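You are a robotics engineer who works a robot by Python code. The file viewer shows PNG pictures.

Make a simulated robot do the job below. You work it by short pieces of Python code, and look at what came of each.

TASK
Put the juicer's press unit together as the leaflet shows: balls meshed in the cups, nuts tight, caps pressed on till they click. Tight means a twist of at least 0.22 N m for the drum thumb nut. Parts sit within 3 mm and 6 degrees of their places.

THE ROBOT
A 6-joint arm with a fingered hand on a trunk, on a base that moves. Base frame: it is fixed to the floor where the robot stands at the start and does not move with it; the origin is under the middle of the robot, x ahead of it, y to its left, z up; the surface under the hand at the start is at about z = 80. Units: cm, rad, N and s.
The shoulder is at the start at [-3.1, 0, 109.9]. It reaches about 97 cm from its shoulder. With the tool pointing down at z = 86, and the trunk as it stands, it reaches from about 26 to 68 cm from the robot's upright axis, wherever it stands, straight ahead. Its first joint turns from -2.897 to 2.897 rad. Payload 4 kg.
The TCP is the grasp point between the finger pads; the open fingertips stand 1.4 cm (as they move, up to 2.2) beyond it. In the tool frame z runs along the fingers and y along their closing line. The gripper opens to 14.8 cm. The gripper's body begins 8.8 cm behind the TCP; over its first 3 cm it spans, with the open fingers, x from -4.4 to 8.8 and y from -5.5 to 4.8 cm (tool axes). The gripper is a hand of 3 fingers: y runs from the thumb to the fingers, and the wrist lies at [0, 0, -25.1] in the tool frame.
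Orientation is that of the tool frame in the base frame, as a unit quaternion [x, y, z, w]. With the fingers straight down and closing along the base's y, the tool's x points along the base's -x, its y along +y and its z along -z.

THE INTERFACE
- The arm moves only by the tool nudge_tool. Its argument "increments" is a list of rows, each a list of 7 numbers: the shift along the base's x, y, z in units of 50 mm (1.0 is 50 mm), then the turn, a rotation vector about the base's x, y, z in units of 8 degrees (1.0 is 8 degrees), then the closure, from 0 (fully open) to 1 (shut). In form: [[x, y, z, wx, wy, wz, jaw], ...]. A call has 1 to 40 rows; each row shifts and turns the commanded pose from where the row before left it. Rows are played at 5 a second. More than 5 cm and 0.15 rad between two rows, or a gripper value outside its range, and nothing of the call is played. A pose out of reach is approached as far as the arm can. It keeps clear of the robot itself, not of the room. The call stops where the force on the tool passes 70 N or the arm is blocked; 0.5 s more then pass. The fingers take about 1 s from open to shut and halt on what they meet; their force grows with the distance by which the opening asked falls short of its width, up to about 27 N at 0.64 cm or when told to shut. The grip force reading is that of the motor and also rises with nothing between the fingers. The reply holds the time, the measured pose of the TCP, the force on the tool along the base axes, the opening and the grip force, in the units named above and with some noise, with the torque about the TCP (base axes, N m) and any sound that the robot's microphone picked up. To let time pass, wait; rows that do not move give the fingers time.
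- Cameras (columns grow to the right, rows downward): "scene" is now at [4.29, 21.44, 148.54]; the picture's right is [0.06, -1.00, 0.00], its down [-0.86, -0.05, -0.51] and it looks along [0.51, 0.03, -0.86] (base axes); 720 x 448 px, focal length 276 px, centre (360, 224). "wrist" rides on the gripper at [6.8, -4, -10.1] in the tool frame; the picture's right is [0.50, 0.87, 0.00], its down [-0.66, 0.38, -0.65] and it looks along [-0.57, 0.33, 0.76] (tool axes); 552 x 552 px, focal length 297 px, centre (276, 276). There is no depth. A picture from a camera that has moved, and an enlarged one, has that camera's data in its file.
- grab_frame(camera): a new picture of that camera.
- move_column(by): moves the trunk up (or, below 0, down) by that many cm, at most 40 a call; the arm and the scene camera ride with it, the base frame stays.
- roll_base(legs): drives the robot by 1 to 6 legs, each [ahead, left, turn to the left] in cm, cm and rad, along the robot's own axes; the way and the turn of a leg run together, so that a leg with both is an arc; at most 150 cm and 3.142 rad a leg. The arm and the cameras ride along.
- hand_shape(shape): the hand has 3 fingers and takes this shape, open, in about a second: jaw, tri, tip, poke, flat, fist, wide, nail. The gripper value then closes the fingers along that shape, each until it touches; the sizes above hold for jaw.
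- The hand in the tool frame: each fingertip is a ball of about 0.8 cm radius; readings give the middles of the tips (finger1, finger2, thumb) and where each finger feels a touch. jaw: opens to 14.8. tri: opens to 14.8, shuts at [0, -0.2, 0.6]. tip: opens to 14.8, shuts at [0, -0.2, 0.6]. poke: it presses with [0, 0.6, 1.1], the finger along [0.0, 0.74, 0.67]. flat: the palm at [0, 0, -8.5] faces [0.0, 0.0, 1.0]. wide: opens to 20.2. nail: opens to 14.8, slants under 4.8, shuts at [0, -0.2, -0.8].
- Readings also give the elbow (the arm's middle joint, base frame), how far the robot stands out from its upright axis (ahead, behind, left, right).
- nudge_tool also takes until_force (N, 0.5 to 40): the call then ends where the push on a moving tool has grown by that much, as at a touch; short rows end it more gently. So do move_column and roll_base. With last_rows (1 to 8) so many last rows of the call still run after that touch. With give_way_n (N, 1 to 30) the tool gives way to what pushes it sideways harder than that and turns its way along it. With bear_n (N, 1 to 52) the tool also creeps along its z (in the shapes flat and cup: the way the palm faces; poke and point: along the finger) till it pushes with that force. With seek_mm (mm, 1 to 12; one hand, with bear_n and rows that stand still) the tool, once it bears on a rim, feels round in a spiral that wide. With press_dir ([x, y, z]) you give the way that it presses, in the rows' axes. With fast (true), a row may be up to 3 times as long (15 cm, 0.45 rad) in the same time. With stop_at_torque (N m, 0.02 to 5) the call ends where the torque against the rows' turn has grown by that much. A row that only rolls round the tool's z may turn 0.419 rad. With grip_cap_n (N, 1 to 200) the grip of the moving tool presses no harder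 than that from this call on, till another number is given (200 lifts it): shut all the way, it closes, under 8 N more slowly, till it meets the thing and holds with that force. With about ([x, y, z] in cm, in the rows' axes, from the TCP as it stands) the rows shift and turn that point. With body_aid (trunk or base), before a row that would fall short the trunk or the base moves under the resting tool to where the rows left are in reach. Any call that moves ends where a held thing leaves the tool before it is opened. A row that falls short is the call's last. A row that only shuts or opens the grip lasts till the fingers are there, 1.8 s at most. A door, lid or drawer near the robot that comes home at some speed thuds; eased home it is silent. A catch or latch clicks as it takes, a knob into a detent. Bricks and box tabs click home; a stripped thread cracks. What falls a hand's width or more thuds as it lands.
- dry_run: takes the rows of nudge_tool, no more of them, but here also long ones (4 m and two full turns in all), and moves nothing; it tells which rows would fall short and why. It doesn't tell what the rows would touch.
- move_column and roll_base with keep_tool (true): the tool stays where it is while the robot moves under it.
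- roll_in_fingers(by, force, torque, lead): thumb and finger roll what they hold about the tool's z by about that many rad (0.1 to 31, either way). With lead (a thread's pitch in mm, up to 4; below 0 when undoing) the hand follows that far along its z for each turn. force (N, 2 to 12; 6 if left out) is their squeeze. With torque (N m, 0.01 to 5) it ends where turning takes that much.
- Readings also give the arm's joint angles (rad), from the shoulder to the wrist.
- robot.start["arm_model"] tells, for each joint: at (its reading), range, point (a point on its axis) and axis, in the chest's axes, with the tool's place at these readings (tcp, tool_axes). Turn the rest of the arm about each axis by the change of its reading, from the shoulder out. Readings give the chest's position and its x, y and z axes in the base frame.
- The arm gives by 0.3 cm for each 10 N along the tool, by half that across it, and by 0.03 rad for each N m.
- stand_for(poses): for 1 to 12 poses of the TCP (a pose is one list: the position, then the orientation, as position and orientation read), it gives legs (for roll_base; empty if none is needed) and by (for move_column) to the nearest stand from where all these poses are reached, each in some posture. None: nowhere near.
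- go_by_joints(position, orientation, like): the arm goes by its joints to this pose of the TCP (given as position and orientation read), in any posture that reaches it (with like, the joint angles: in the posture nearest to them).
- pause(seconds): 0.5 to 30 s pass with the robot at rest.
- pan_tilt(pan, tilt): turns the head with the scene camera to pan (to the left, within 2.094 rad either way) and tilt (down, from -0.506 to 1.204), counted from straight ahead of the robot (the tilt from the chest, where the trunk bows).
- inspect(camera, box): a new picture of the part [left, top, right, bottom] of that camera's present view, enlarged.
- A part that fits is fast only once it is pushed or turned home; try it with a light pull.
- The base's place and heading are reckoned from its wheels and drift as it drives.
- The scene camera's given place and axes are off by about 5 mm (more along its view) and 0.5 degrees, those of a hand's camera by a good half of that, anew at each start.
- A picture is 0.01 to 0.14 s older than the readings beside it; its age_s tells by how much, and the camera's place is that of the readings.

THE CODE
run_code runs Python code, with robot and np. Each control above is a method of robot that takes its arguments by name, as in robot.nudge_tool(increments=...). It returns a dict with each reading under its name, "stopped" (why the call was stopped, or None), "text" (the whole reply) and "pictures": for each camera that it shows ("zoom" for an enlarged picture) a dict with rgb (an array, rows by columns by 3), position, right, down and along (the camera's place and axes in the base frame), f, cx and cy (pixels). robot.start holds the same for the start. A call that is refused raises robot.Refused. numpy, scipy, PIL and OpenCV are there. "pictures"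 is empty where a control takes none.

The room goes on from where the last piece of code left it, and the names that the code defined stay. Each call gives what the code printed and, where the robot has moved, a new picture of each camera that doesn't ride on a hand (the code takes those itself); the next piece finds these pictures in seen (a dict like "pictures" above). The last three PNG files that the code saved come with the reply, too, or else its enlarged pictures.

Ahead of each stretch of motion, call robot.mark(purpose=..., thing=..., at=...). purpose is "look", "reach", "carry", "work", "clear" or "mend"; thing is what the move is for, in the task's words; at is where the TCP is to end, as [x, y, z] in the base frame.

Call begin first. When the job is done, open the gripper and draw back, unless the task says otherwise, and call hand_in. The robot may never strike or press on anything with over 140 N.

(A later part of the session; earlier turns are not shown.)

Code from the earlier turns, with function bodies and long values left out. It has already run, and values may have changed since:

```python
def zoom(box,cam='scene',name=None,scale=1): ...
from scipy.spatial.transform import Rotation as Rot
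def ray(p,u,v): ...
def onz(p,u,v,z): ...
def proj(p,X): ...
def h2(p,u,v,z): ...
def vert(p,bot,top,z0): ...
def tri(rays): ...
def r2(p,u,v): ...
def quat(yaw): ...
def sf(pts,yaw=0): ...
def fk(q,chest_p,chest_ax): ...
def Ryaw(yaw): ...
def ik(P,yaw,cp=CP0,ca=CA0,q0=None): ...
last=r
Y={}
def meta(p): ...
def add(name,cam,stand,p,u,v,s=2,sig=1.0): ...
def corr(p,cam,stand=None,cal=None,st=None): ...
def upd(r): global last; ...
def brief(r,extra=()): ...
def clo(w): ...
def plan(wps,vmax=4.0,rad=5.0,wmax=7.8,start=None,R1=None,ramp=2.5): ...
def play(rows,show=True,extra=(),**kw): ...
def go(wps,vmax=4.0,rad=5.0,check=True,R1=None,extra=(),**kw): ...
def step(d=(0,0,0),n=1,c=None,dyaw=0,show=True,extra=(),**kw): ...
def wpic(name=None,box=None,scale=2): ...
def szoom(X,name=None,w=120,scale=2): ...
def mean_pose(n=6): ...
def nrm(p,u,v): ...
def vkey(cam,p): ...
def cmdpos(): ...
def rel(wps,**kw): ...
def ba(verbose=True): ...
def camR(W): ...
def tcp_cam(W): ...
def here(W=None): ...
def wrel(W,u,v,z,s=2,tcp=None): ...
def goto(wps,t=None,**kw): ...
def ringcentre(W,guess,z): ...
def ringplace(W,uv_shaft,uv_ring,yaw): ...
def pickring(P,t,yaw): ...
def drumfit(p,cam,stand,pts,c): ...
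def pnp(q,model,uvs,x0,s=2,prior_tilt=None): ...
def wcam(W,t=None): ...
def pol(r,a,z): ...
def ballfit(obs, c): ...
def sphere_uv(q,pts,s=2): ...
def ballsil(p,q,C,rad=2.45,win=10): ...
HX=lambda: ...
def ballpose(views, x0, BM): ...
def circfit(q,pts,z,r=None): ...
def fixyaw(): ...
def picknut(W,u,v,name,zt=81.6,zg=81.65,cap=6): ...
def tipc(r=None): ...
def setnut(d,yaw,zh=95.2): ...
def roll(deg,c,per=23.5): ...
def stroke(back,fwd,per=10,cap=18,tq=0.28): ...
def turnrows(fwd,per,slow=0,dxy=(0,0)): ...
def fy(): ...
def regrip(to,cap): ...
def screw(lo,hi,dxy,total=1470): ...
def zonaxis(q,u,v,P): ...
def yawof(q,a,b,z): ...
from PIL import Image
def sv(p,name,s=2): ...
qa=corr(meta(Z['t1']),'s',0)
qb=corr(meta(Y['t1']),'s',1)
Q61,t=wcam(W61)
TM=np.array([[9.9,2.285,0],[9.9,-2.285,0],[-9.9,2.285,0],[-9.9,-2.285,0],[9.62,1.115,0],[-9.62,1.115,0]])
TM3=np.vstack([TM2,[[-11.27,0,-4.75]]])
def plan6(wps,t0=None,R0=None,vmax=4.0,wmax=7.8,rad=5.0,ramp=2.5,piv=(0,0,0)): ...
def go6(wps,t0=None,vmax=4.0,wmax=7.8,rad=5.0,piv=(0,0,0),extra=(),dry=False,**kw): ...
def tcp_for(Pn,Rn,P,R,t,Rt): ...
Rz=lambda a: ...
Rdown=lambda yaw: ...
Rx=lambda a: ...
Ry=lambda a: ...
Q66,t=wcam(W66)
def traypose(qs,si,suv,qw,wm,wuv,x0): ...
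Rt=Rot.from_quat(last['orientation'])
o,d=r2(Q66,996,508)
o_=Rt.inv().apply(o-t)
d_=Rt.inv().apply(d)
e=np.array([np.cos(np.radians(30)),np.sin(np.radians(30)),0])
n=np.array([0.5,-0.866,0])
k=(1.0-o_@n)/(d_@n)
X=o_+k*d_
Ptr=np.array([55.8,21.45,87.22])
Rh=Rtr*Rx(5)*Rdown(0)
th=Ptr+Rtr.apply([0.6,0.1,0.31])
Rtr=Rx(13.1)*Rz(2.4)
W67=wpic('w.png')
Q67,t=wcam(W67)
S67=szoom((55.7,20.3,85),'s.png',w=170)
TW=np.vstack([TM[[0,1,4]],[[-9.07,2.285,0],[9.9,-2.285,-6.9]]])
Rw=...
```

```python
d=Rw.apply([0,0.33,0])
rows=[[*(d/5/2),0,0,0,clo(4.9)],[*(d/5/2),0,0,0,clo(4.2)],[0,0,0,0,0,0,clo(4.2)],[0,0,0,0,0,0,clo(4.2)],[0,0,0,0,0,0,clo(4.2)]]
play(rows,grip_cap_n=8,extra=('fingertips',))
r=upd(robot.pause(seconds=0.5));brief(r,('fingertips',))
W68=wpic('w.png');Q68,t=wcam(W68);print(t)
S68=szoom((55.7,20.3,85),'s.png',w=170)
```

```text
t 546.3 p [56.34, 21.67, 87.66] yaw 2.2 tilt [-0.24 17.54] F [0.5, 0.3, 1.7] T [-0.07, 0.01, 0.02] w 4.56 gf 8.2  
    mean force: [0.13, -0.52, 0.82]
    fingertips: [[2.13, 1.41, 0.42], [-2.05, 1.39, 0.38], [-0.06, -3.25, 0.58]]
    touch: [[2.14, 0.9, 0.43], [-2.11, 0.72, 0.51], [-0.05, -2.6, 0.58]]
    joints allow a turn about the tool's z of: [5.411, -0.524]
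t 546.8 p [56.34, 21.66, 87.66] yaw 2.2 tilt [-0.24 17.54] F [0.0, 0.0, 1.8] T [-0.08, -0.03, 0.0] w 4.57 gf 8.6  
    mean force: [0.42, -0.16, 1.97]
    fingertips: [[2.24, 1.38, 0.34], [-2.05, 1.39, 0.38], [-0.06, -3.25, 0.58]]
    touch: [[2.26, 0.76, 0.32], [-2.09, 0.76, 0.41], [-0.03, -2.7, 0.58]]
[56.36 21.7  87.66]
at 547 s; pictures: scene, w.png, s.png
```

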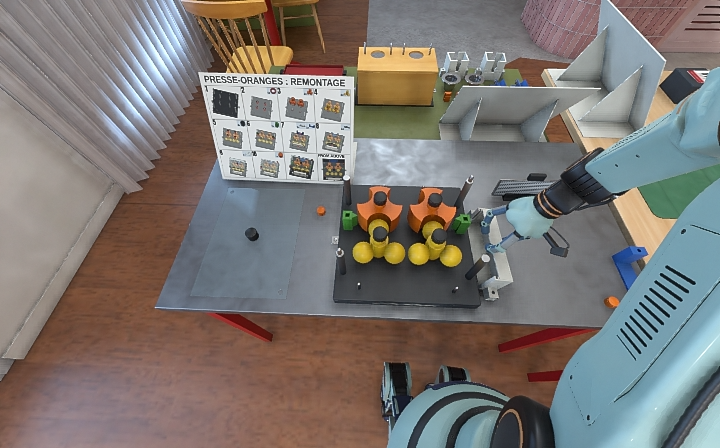

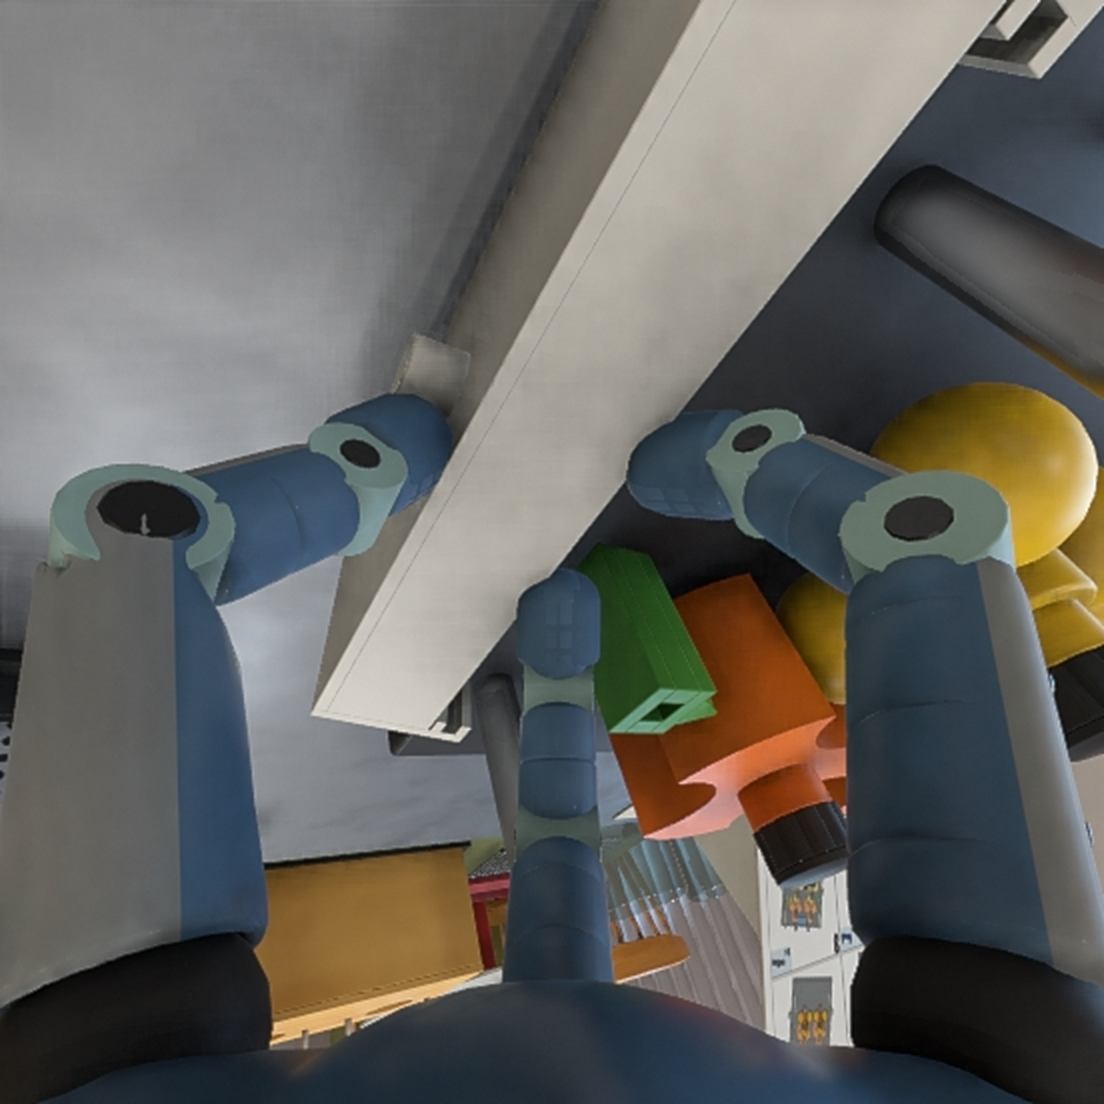

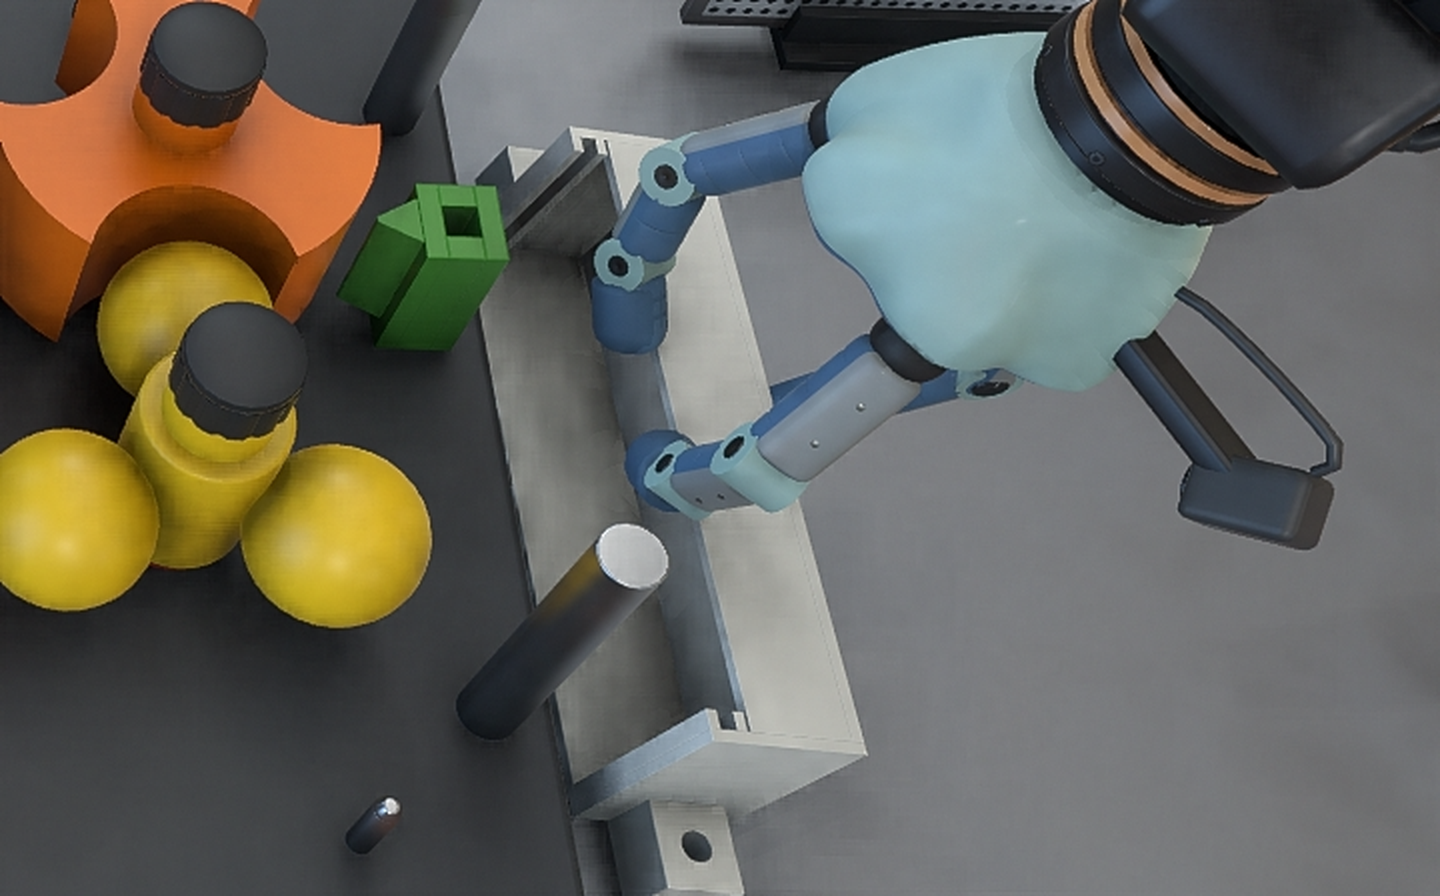

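```python
Ps,Rs,Pw,Rw=traypose(corr(meta(S68),'s'),[0,2,3,6,8],[(570,127),(717,736),(868,754),(572,818),(696,846)],Q68,TW,[(460,742),(311,714),(428,729),(1041,78),(343,556)],[55.7,21,86.85,0.1,0,0.03])
Rt=Rot.from_quat(last['orientation'])
tn,Rn=tcp_for((55.8,21.3,88.9),Rz(2),Pw,Rw,t,Rt);print(tn)
robot.mark(purpose='carry',thing='juice tray',at=[43.8,42.6,90.7])
go6([(tn,Rn,None)],t0=t,wmax=4,vmax=1.0,extra=('fingertips',))
W69=wpic('w.png');Q69,t=wcam(W69);print(t)
S69=szoom((55.7,20.3,86),'s.png',w=170)
```

```text
pnp pos [55.6  21.71 87.51] axis lean [  1.09 -12.31] yaw 2.18 rms 0.48
pnp pos [55.47 21.91 86.98] axis lean [ -2.9 -11.2] yaw -0.32 rms 1.15
 touch in tray frame [[-1.51, 0.77, -0.13], [2.84, 0.8, -0.14], [0.81, -2.64, -0.67]]
 tips [[-1.49, 1.39, -0.09], [2.8, 1.42, -0.05], [0.84, -3.18, -0.72]]
 bottom corners [[65.45, 21.35, 80.17], [45.66, 20.58, 80.39], [65.28, 25.81, 81.16], [45.5, 25.04, 81.37]]
 touch in tray frame [[-1.38, 0.63, 0.55], [2.96, 0.82, 0.24], [1.01, -2.68, -0.22]]
 tips [[-1.38, 1.25, 0.6], [2.9, 1.44, 0.35], [1.06, -3.23, -0.29]]
 bottom corners [[65.7, 20.91, 80.26], [45.93, 21.12, 79.28], [65.71, 25.4, 81.16], [45.93, 25.6, 80.18]]
[56.72 21.26 89.57]
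t 548.5 p [56.71, 21.35, 89.44] yaw 4.1 tilt [-2.88  7.22] F [-0.5, -0.3, 0.1] T [-0.03, -0.01, -0.01] w 4.29 gf 0.2 STOP: stopped in row 6: the held thing left the tool; the commanded pose is now the measured one
    fingertips: [[2.47, 1.37, 0.49], [-2.47, 1.56, 0.65], [-0.03, -3.02, 0.65]]
    joints allow a turn about the tool's z of: [5.061, -0.873]
    stopped in row 6: the held thing left the tool; the commanded pose is now the measured one
[56.73 21.38 89.4 ]
at 549 s; pictures: scene, w.png, s.png
```

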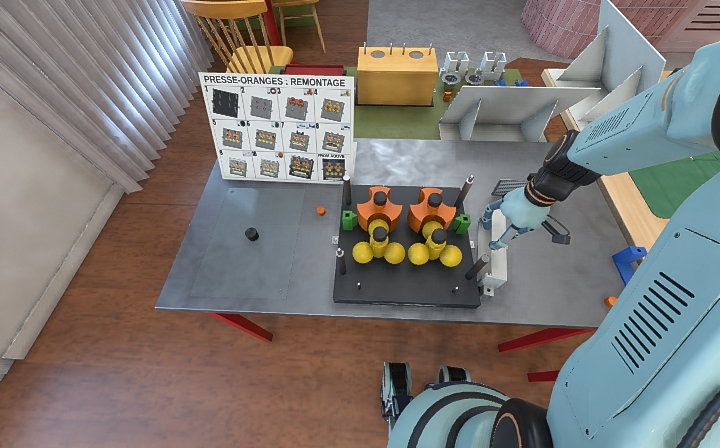

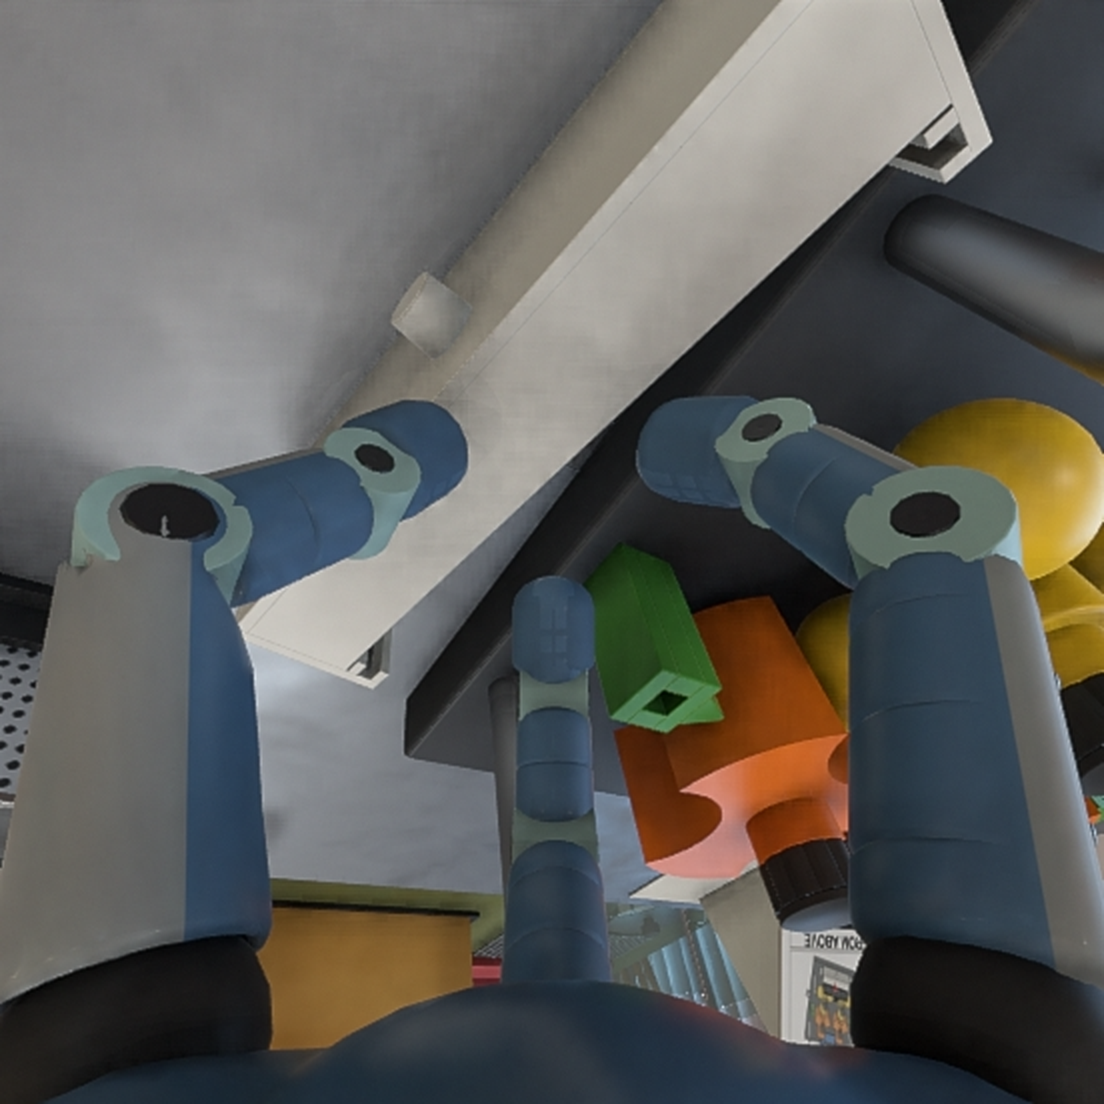

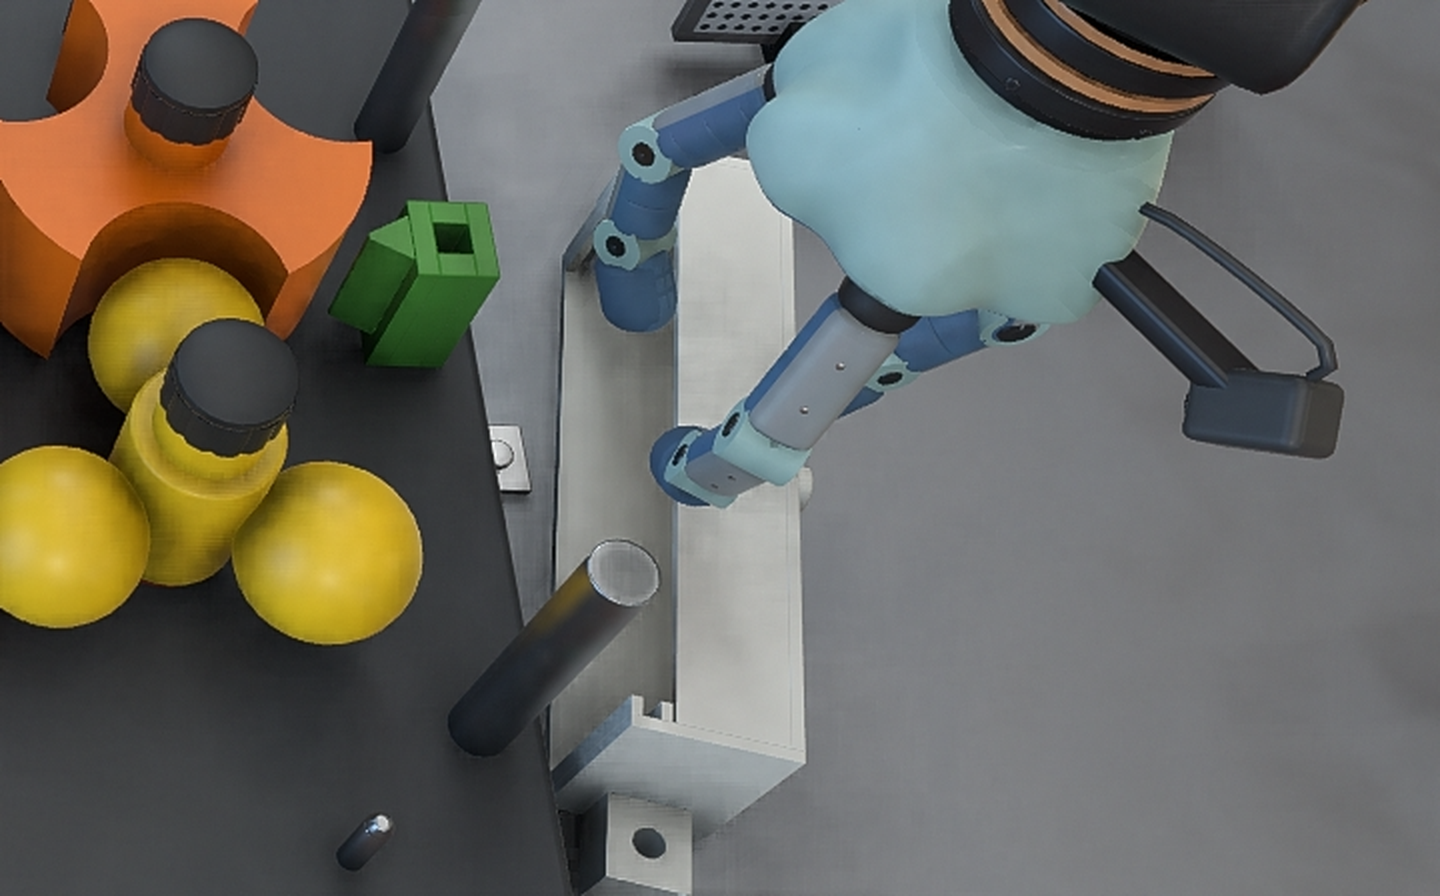

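```python
qs=corr(meta(S69),'s')
Ps,Rs=pnp(qs,np.vstack([TM3[[2,3,6,7,8]],[[-9.07,2.285,0]]]),[(634,726),(805,763),(552,796),(563,257),(649,843),(634,696)],[55.7,21,86.85,0,0,-0.15],prior_tilt=0.003)
Pw,Rw=pnp(Q69,np.vstack([TM[[0,2,4,5]],[[-9.07,2.285,0]]]),[(374,689),(992,141),(346,668),(952,103),(945,183)],[55.7,21,86.85,0,0,-0.15],prior_tilt=0.003)
# spout in the tray's frame
def intray(q,u,v,P,R):
    o,d=r2(q,u,v);return R.inv().apply(o-P),R.inv().apply(d)
for u,v in ((426,271),(390,321),(473,315),(437,358)):
    o,d=intray(Q69,u,v,Pw,Rw)
    for yy in (-2.285,-3.6): print((u,v),yy,(o+d*(yy-o[1])/d[1]).round(2),end='  ')
    print()
o,d=intray(Q69,406,293,Pw,Rw);print('tip centre at x=0',o+d*(0-o[0])/d[0])
o,d=intray(Q61,432,345,np.array([55.86,18.37,86.91]),Rz(1.59));print('Q61',o+d*(0-o[0])/d[0])
r=robot.inspect(camera='wrist',box=[160,100,280,220]);sv(r['pictures']['zoom'],'w.png');SP=r['pictures']['zoom']
Rt65=Rot.from_quat(last['orientation'])
def knuck(q,uv,Rt,t):
    o,d=r2(q,*uv);o_=Rt.inv().apply(o-t);d_=Rt.inv().apply(d);e=np.array([.866,.5,0]);n=np.array([0.5,-0.866,0]);X=o_+(1.0-o_@n)/(d_@n)*d_;return X@e,X[2]
print('knuckle shut',knuck(Q69,(748,556),Rt65,t),'w4.3',knuck(Q69,(925,514),Rt65,t),'distal joint',knuck(Q69,(762,427),Rt65,t))
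```

```text
pnp pos [56.59 20.42 85.97] axis lean [-0.57  0.07] yaw -9.88 rms 1.26
pnp pos [56.3  20.9  86.92] axis lean [ 0.09 -0.07] yaw -10.17 rms 0.69
(426, 271) -2.285 [  1.21  -2.28 -10.04]  (426, 271) -3.6 [-0.81 -3.6  -2.13]  
(390, 321) -2.285 [ 3.29 -2.28 -9.68]  (390, 321) -3.6 [ 0.52 -3.6  -1.9 ]  
(473, 315) -2.285 [-0.79 -2.28 -1.94]  (473, 315) -3.6 [-2.08 -3.6   3.05]  
(437, 358) -2.285 [ 0.55 -2.28 -1.93]  (437, 358) -3.6 [-1.23 -3.6   3.05]  
tip centre at x=0 [ 0.   -3.57 -2.6 ]
Q61 [-0.   -3.35 -2.72]
knuckle shut (np.float64(3.413022369375547), np.float64(-3.90218714837437)) w4.3 (np.float64(5.370080045812001), np.float64(-4.316036651745316)) distal joint (np.float64(4.322886907899316), np.float64(-1.3337970120081302))
at 549 s; pictures: w.png
```

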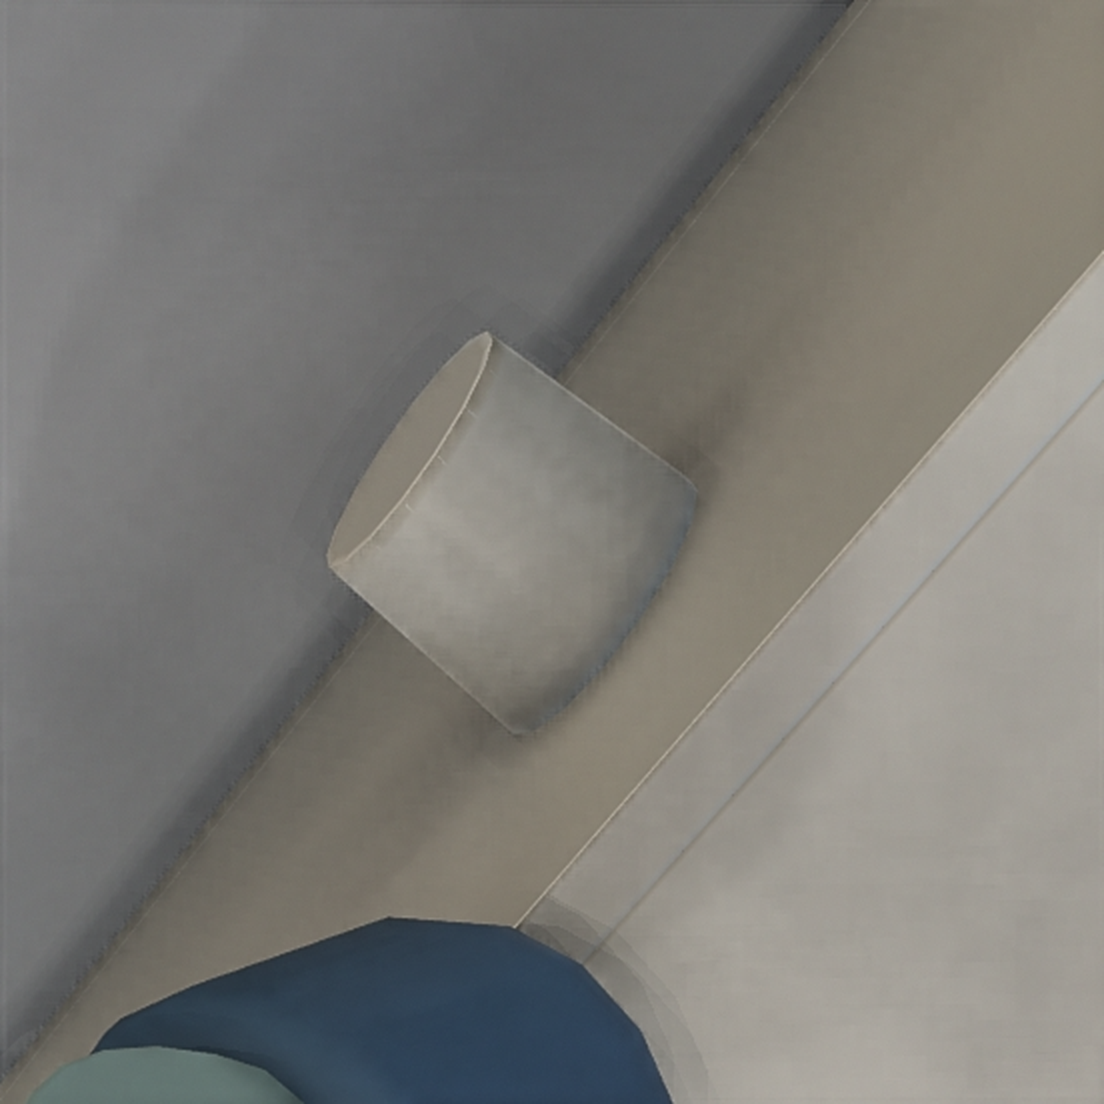

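```python
P0,R0_=pnp(qa,TM[[0,1,2,3]],[(607,169),(786,173),(602,813),(805,820)],[55.7,18.3,86.85,0,0,0.03],prior_tilt=0.001)
qsp,_=wcam(SP,t)
ra=intray(qa,835,542,P0,R0_);rb=intray(qsp,408,448,Pw,Rw)
print('qa x=0',ra[0]+ra[1]*(0-ra[0][0])/ra[1][0],'tri',tri([ra,rb]))
P1,R1_=pnp(qb,TM[[0,1,4]],[(483,266),(697,272),(542,283)],[55.7,18.3,86.85,0,0,0.03],prior_tilt=0.001)
rc=intray(qb,808,752,np.array([55.72,18.35,86.85]),Rz(1.8));print('qb x=0',rc[0]+rc[1]*(0-rc[0][0])/rc[1][0])
a,b=intray(qa,835,514,P0,R0_),intray(qa,835,570,P0,R0_);print('dia',np.linalg.norm(a[1]-b[1])*np.linalg.norm(a[0]))
sv(S69,'s.png')
Image.fromarray(Y['r2']['rgb']).resize((1440,896),Image.LANCZOS).save('a.png')
```

```text
pnp pos [55.45 18.34 87.25] axis lean [-0.01 -0.  ] yaw 1.65 rms 0.24
qa x=0 [ 0.   -3.5  -2.45] tri (array([-0.01, -3.5 , -2.45]), [0.0, 0.0])
pnp pos [55.96 18.21 86.62] axis lean [-0. -0.] yaw 1.88 rms 0.66
qb x=0 [-0.   -3.53 -2.34]
dia 1.3242195050023167
at 549 s; pictures: s.png, a.png
```

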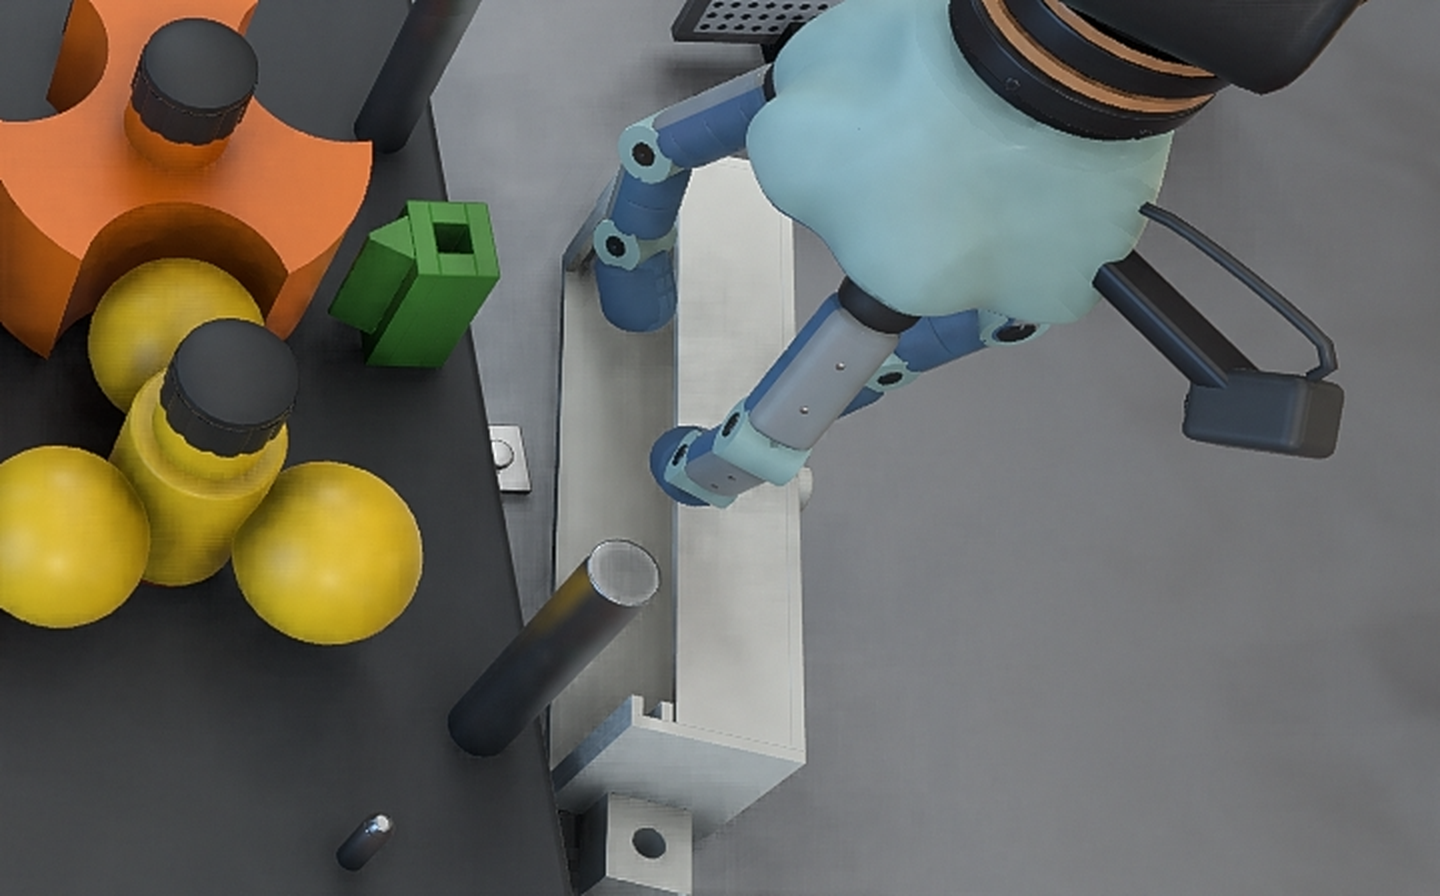

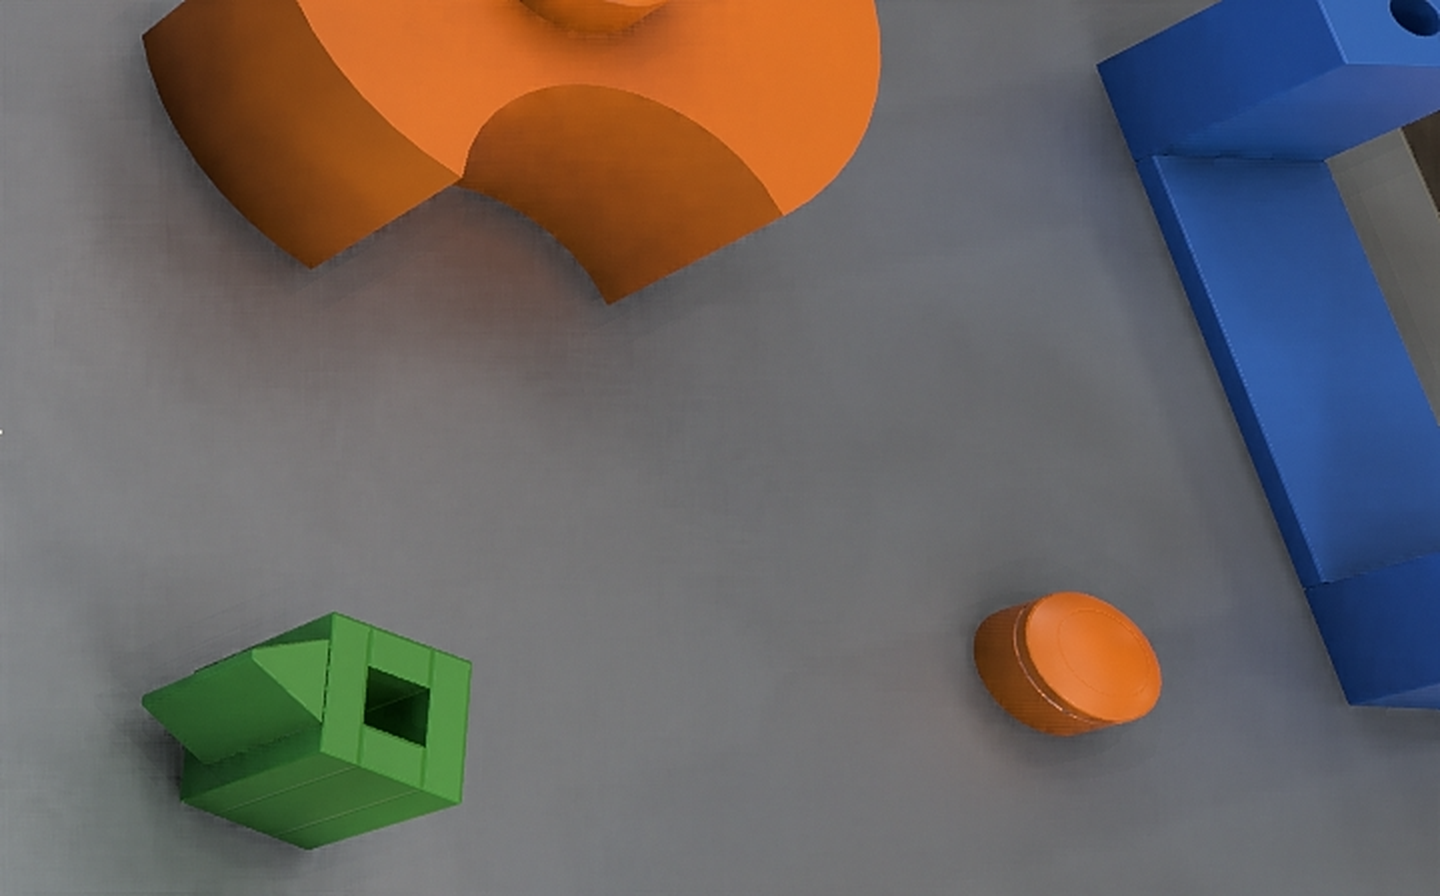

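```python
Ptr=np.array([56.27,20.9,86.88]);Rtr=Rz(-10.1)
Rh=Rtr*Rx(-25)*Rdown(0);up=-Rh.apply([0,0,1]);th=Ptr+Rtr.apply([1.95,-1.36,-3.57]);print(th,up)
# check that the same hold reaches the tray's place
Pd=np.array([43.52,43.18,90.3]);td,Rd=tcp_for(Pd,Rz(-88.9),Ptr,Rtr,th,Rh);print(td)
rows=plan6([(th+up*6.3,Rh,clo(7)),(th,Rh,None),(th+[0,-1,18],Rh,None),(td+[0,0,14],Rd,None),(td,Rd,None)],t0=t,vmax=4.9);print(len(rows),robot.dry_run(increments=rows)['text'][:300])
robot.mark(purpose='mend',thing='juice tray',at=[float(x) for x in th])
go6([(th+up*6.4,Rh,clo(7)),(th+up*3.2,Rh,clo(7))],t0=t,vmax=2.0,rad=1.0,extra=('fingertips',))
W70=wpic('w.png');Q70,t=wcam(W70);print(t, Rtr.inv().apply(t-Ptr))
S70=szoom((55.7,22,86),'s.png',w=170)
```

```text
[57.95 19.22 83.31] [0.07 0.42 0.91]
[42.2  41.2  86.73]
23 every row is in reach
fingertips at the last pose, as now bent (base frame): [[43.3, 43.7, 85.7], [43.4, 38.7, 85.5], [39.4, 41.1, 87.4]]
t 550.4 p [58.15, 20.57, 86.2] yaw -10.1 tilt [ -4.23 -23.77] F [-0.2, 1.0, -1.0] T [-0.01, -0.02, -0.01] w 6.98 gf 0.0  
    fingertips: [[3.78, 2.16, 0.63], [-3.73, 2.21, 0.6], [-0.03, -4.4, 0.63]]
    joints allow a turn about the tool's z of: [3.665, -2.094]
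[58.19 20.61 86.22] [ 1.94  0.05 -0.66]
at 550 s; pictures: scene, w.png, s.png
```

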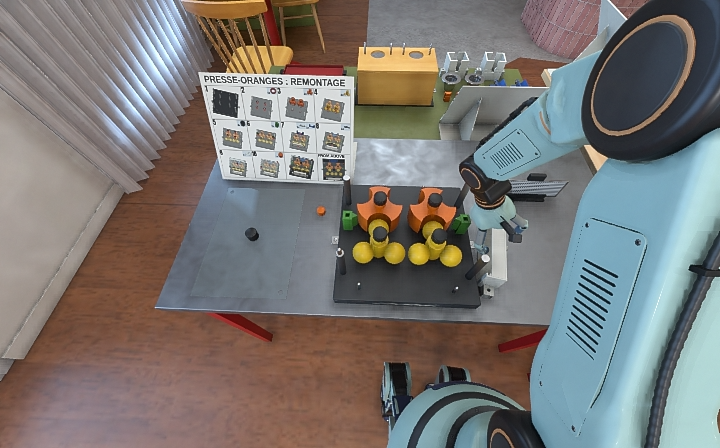

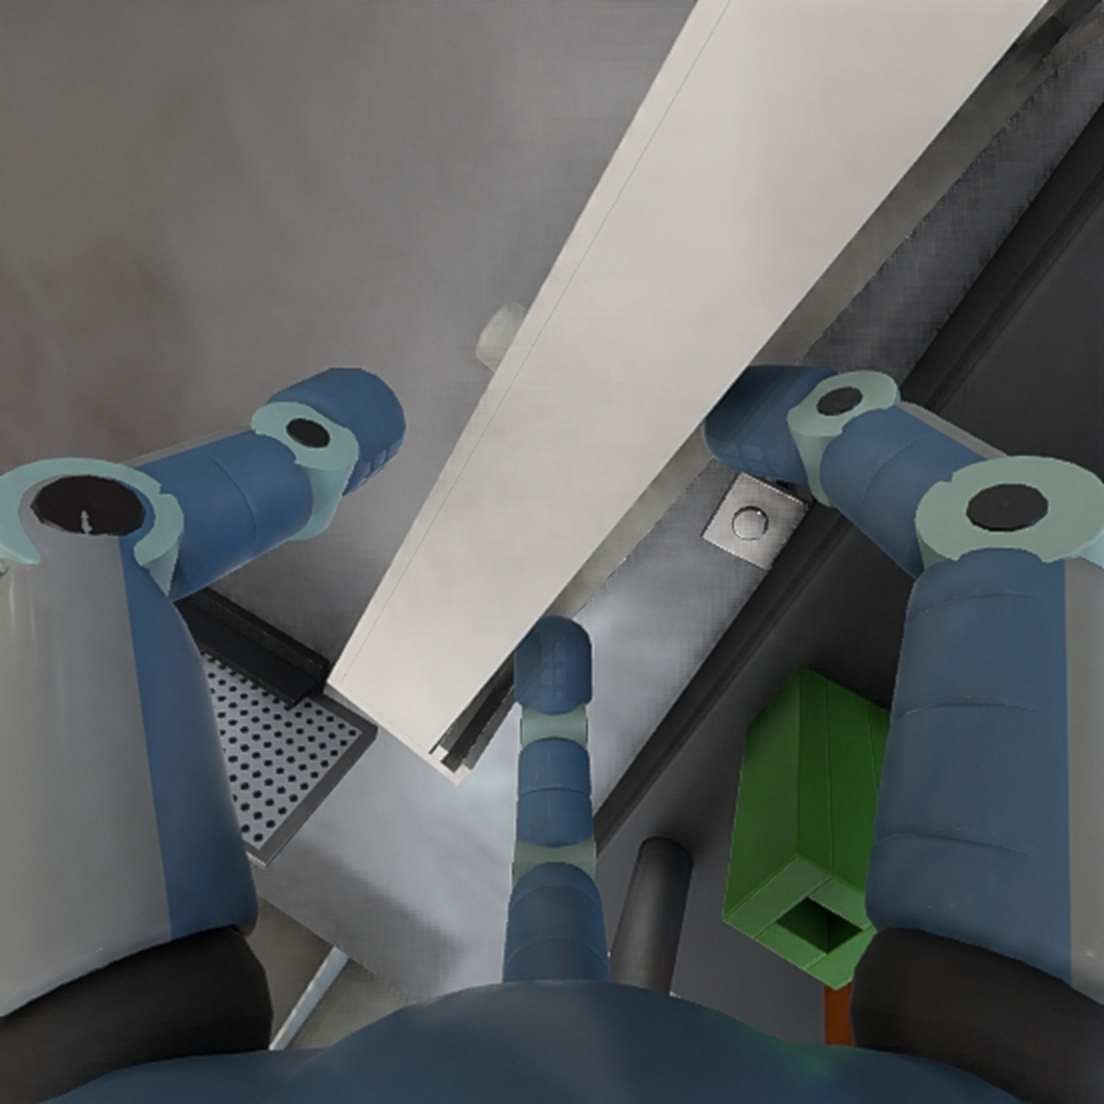

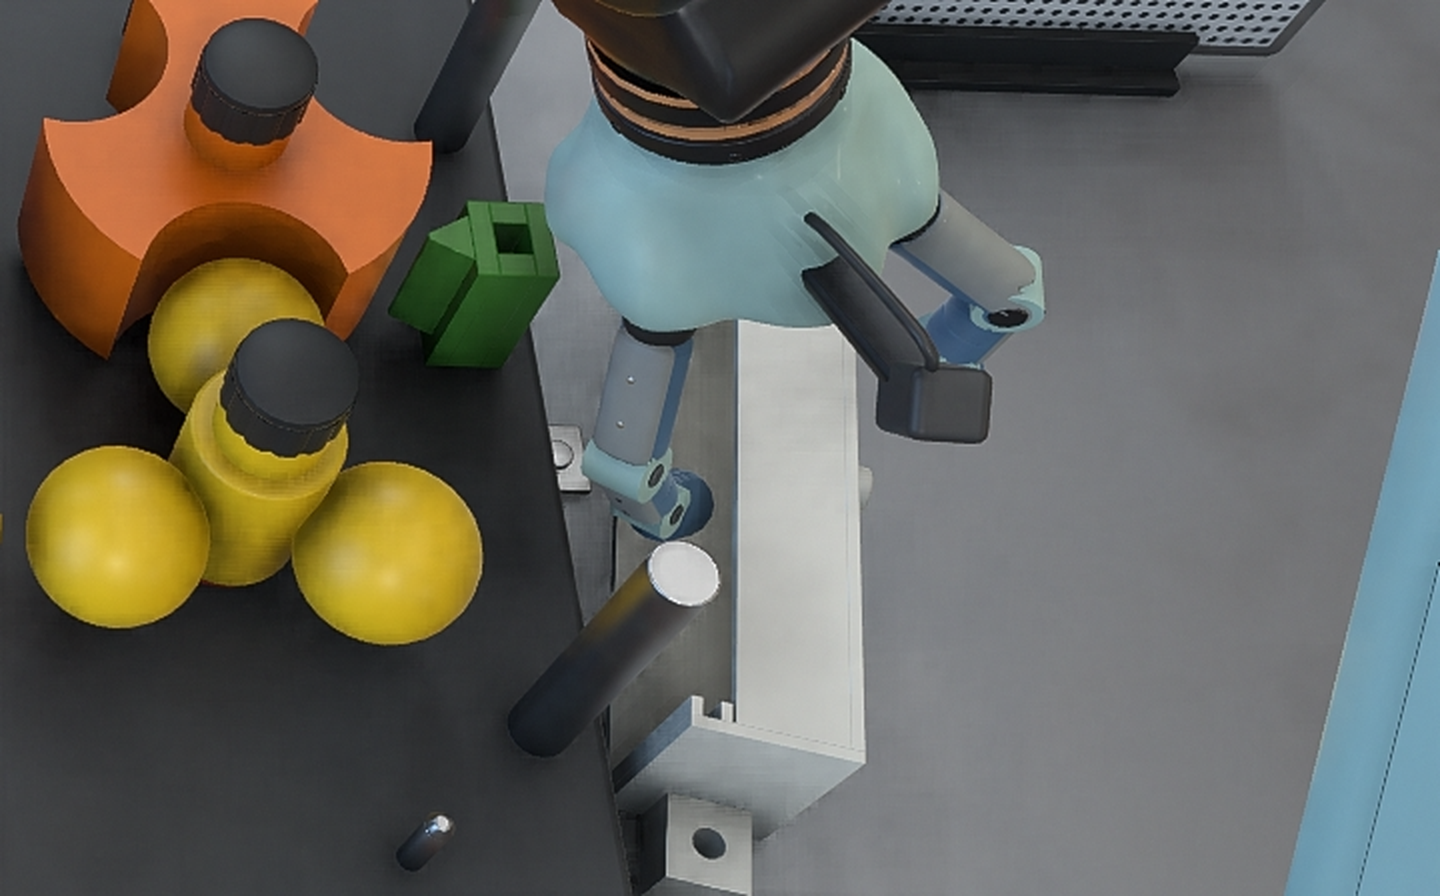

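```python
print(proj(Q70,Rtr.apply(TM[[0,1,4]])+Ptr)*2,'seen (457,785),(325,686),(429,754)')
r=go6([(th,Rh,clo(5.0))],t0=t,vmax=1.0,until_force=3,extra=('fingertips',))
if not r['stopped']:
    r=step(n=3,c=1.0,grip_cap_n=12,extra=('fingertips',))
    r=upd(robot.pause(seconds=1.0));brief(r,('fingertips',))
W71=wpic('w.png');Q71,t=wcam(W71);print(t, Rtr.inv().apply(t-Ptr))
S71=szoom((55.7,22,86),'s.png',w=170)
```

```text
[[462.76 787.95]
 [331.54 683.6 ]
 [433.03 756.28]] seen (457,785),(325,686),(429,754)
t 552.4 p [58.07, 19.17, 83.24] yaw -10.1 tilt [ -4.23 -23.77] F [0.1, 0.7, -0.4] T [-0.01, 0.0, 0.01] w 4.77 gf 0.0  
    fingertips: [[2.71, 1.56, 0.57], [-2.7, 1.44, 0.56], [0.0, -3.27, 0.54]]
    joints allow a turn about the tool's z of: [3.665, -2.269]
t 554.8 p [58.07, 19.21, 83.28] yaw -10.0 tilt [ -4.19 -23.47] F [-0.4, 1.2, 1.4] T [0.13, -0.01, 0.04] w 0.82 gf 11.8  
    mean force: [0.09, 0.05, 0.08]
    fingertips: [[0.45, 0.31, 0.56], [-0.56, 0.27, 0.52], [-0.03, -1.45, 0.57]]
    touch: [-, -, [0.03, -0.93, 0.28]]
    joints allow a turn about the tool's z of: [3.665, -2.269]
t 555.8 p [58.07, 19.2, 83.28] yaw -10.0 tilt [ -4.19 -23.47] F [0.0, 1.3, 1.0] T [0.13, -0.05, 0.04] w 0.82 gf 12.3  
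    mean force: [0.02, 1.12, 1.06]
    fingertips: [[0.45, 0.31, 0.56], [-0.56, 0.27, 0.52], [-0.03, -1.45, 0.57]]
    touch: [-, -, [-0.02, -1.03, 0.36]]
[58.   19.22 83.35] [ 2.   -1.35 -3.53]
at 556 s; pictures: scene, w.png, s.png
```

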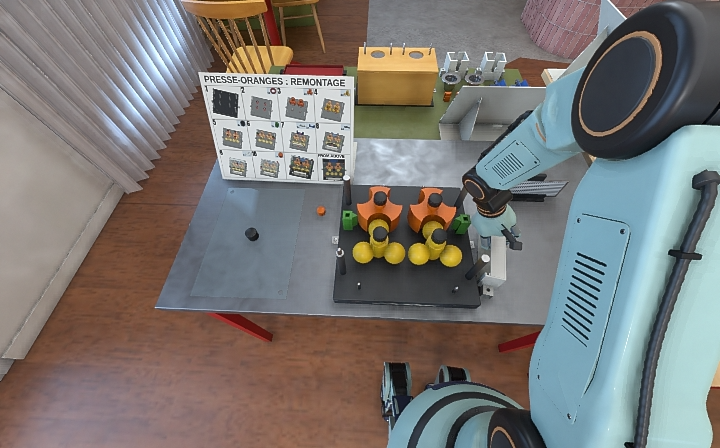

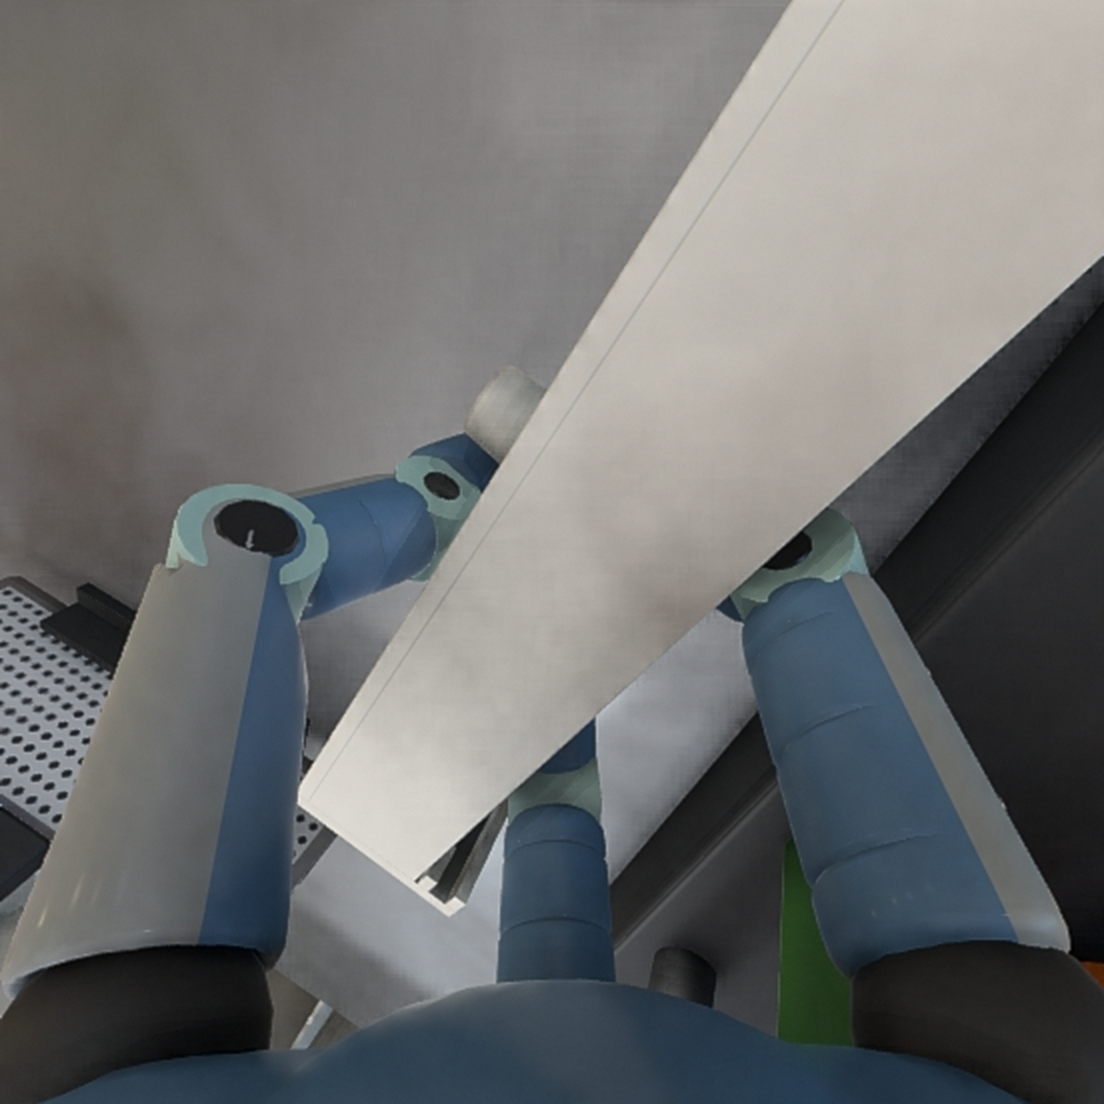

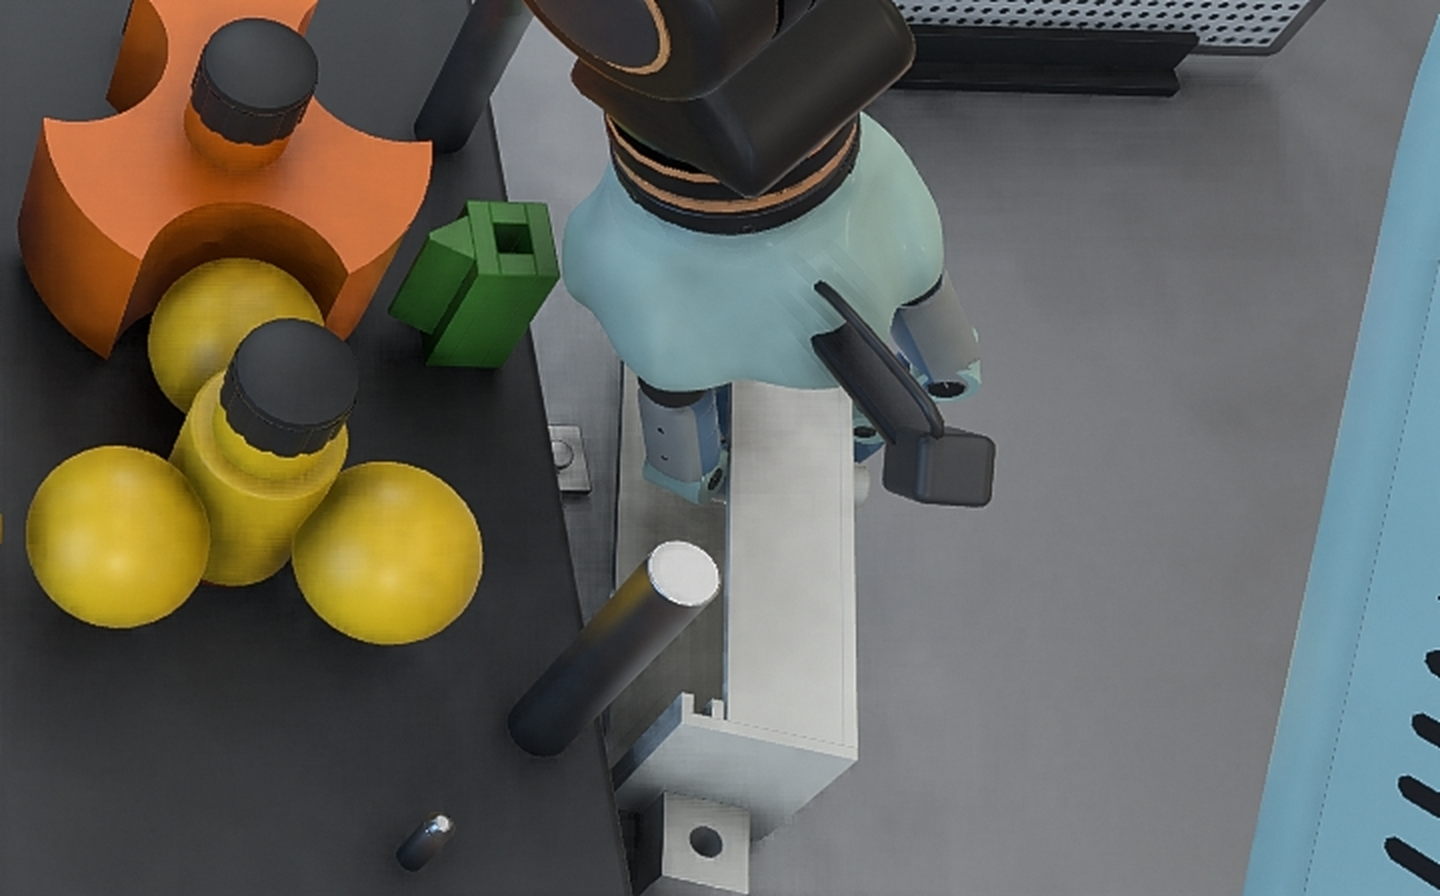

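```python
robot.mark(purpose='carry',thing='juice tray',at=[42.2,41.2,86.7])
r=step((0,-0.8,2.0),n=4,extra=('fingertips',))
r=upd(robot.pause(seconds=0.5));brief(r,('fingertips',))
W72=wpic('w.png');Q72,t=wcam(W72);print(t)
S72=szoom((55.7,22,87),'s.png',w=170)
```

```text
t 557.0 p [58.03, 18.37, 85.35] yaw -10.1 tilt [ -4.23 -23.77] F [-0.9, -0.1, -1.4] T [-0.04, -0.04, 0.0] w 0.82 gf 12.0  
    fingertips: [[0.45, 0.31, 0.56], [-0.56, 0.27, 0.52], [-0.03, -1.45, 0.57]]
    touch: [[3.4, 1.13, -3.94], [-3.41, 1.08, -3.85], [-0.07, -0.96, 0.35]]
    joints allow a turn about the tool's z of: [3.84, -2.094]
t 557.5 p [58.02, 18.38, 85.34] yaw -10.1 tilt [ -4.23 -23.77] F [-0.2, -0.5, -2.0] T [-0.01, -0.01, -0.01] w 0.82 gf 12.3  
    mean force: [0.31, 0.28, -2.01]
    fingertips: [[0.45, 0.31, 0.56], [-0.56, 0.27, 0.52], [-0.03, -1.45, 0.57]]
    touch: [[3.38, 1.11, -3.85], [-3.36, 1.12, -3.83], [0.0, -0.93, 0.28]]
[57.99 18.39 85.33]
at 558 s; pictures: scene, w.png, s.png
```

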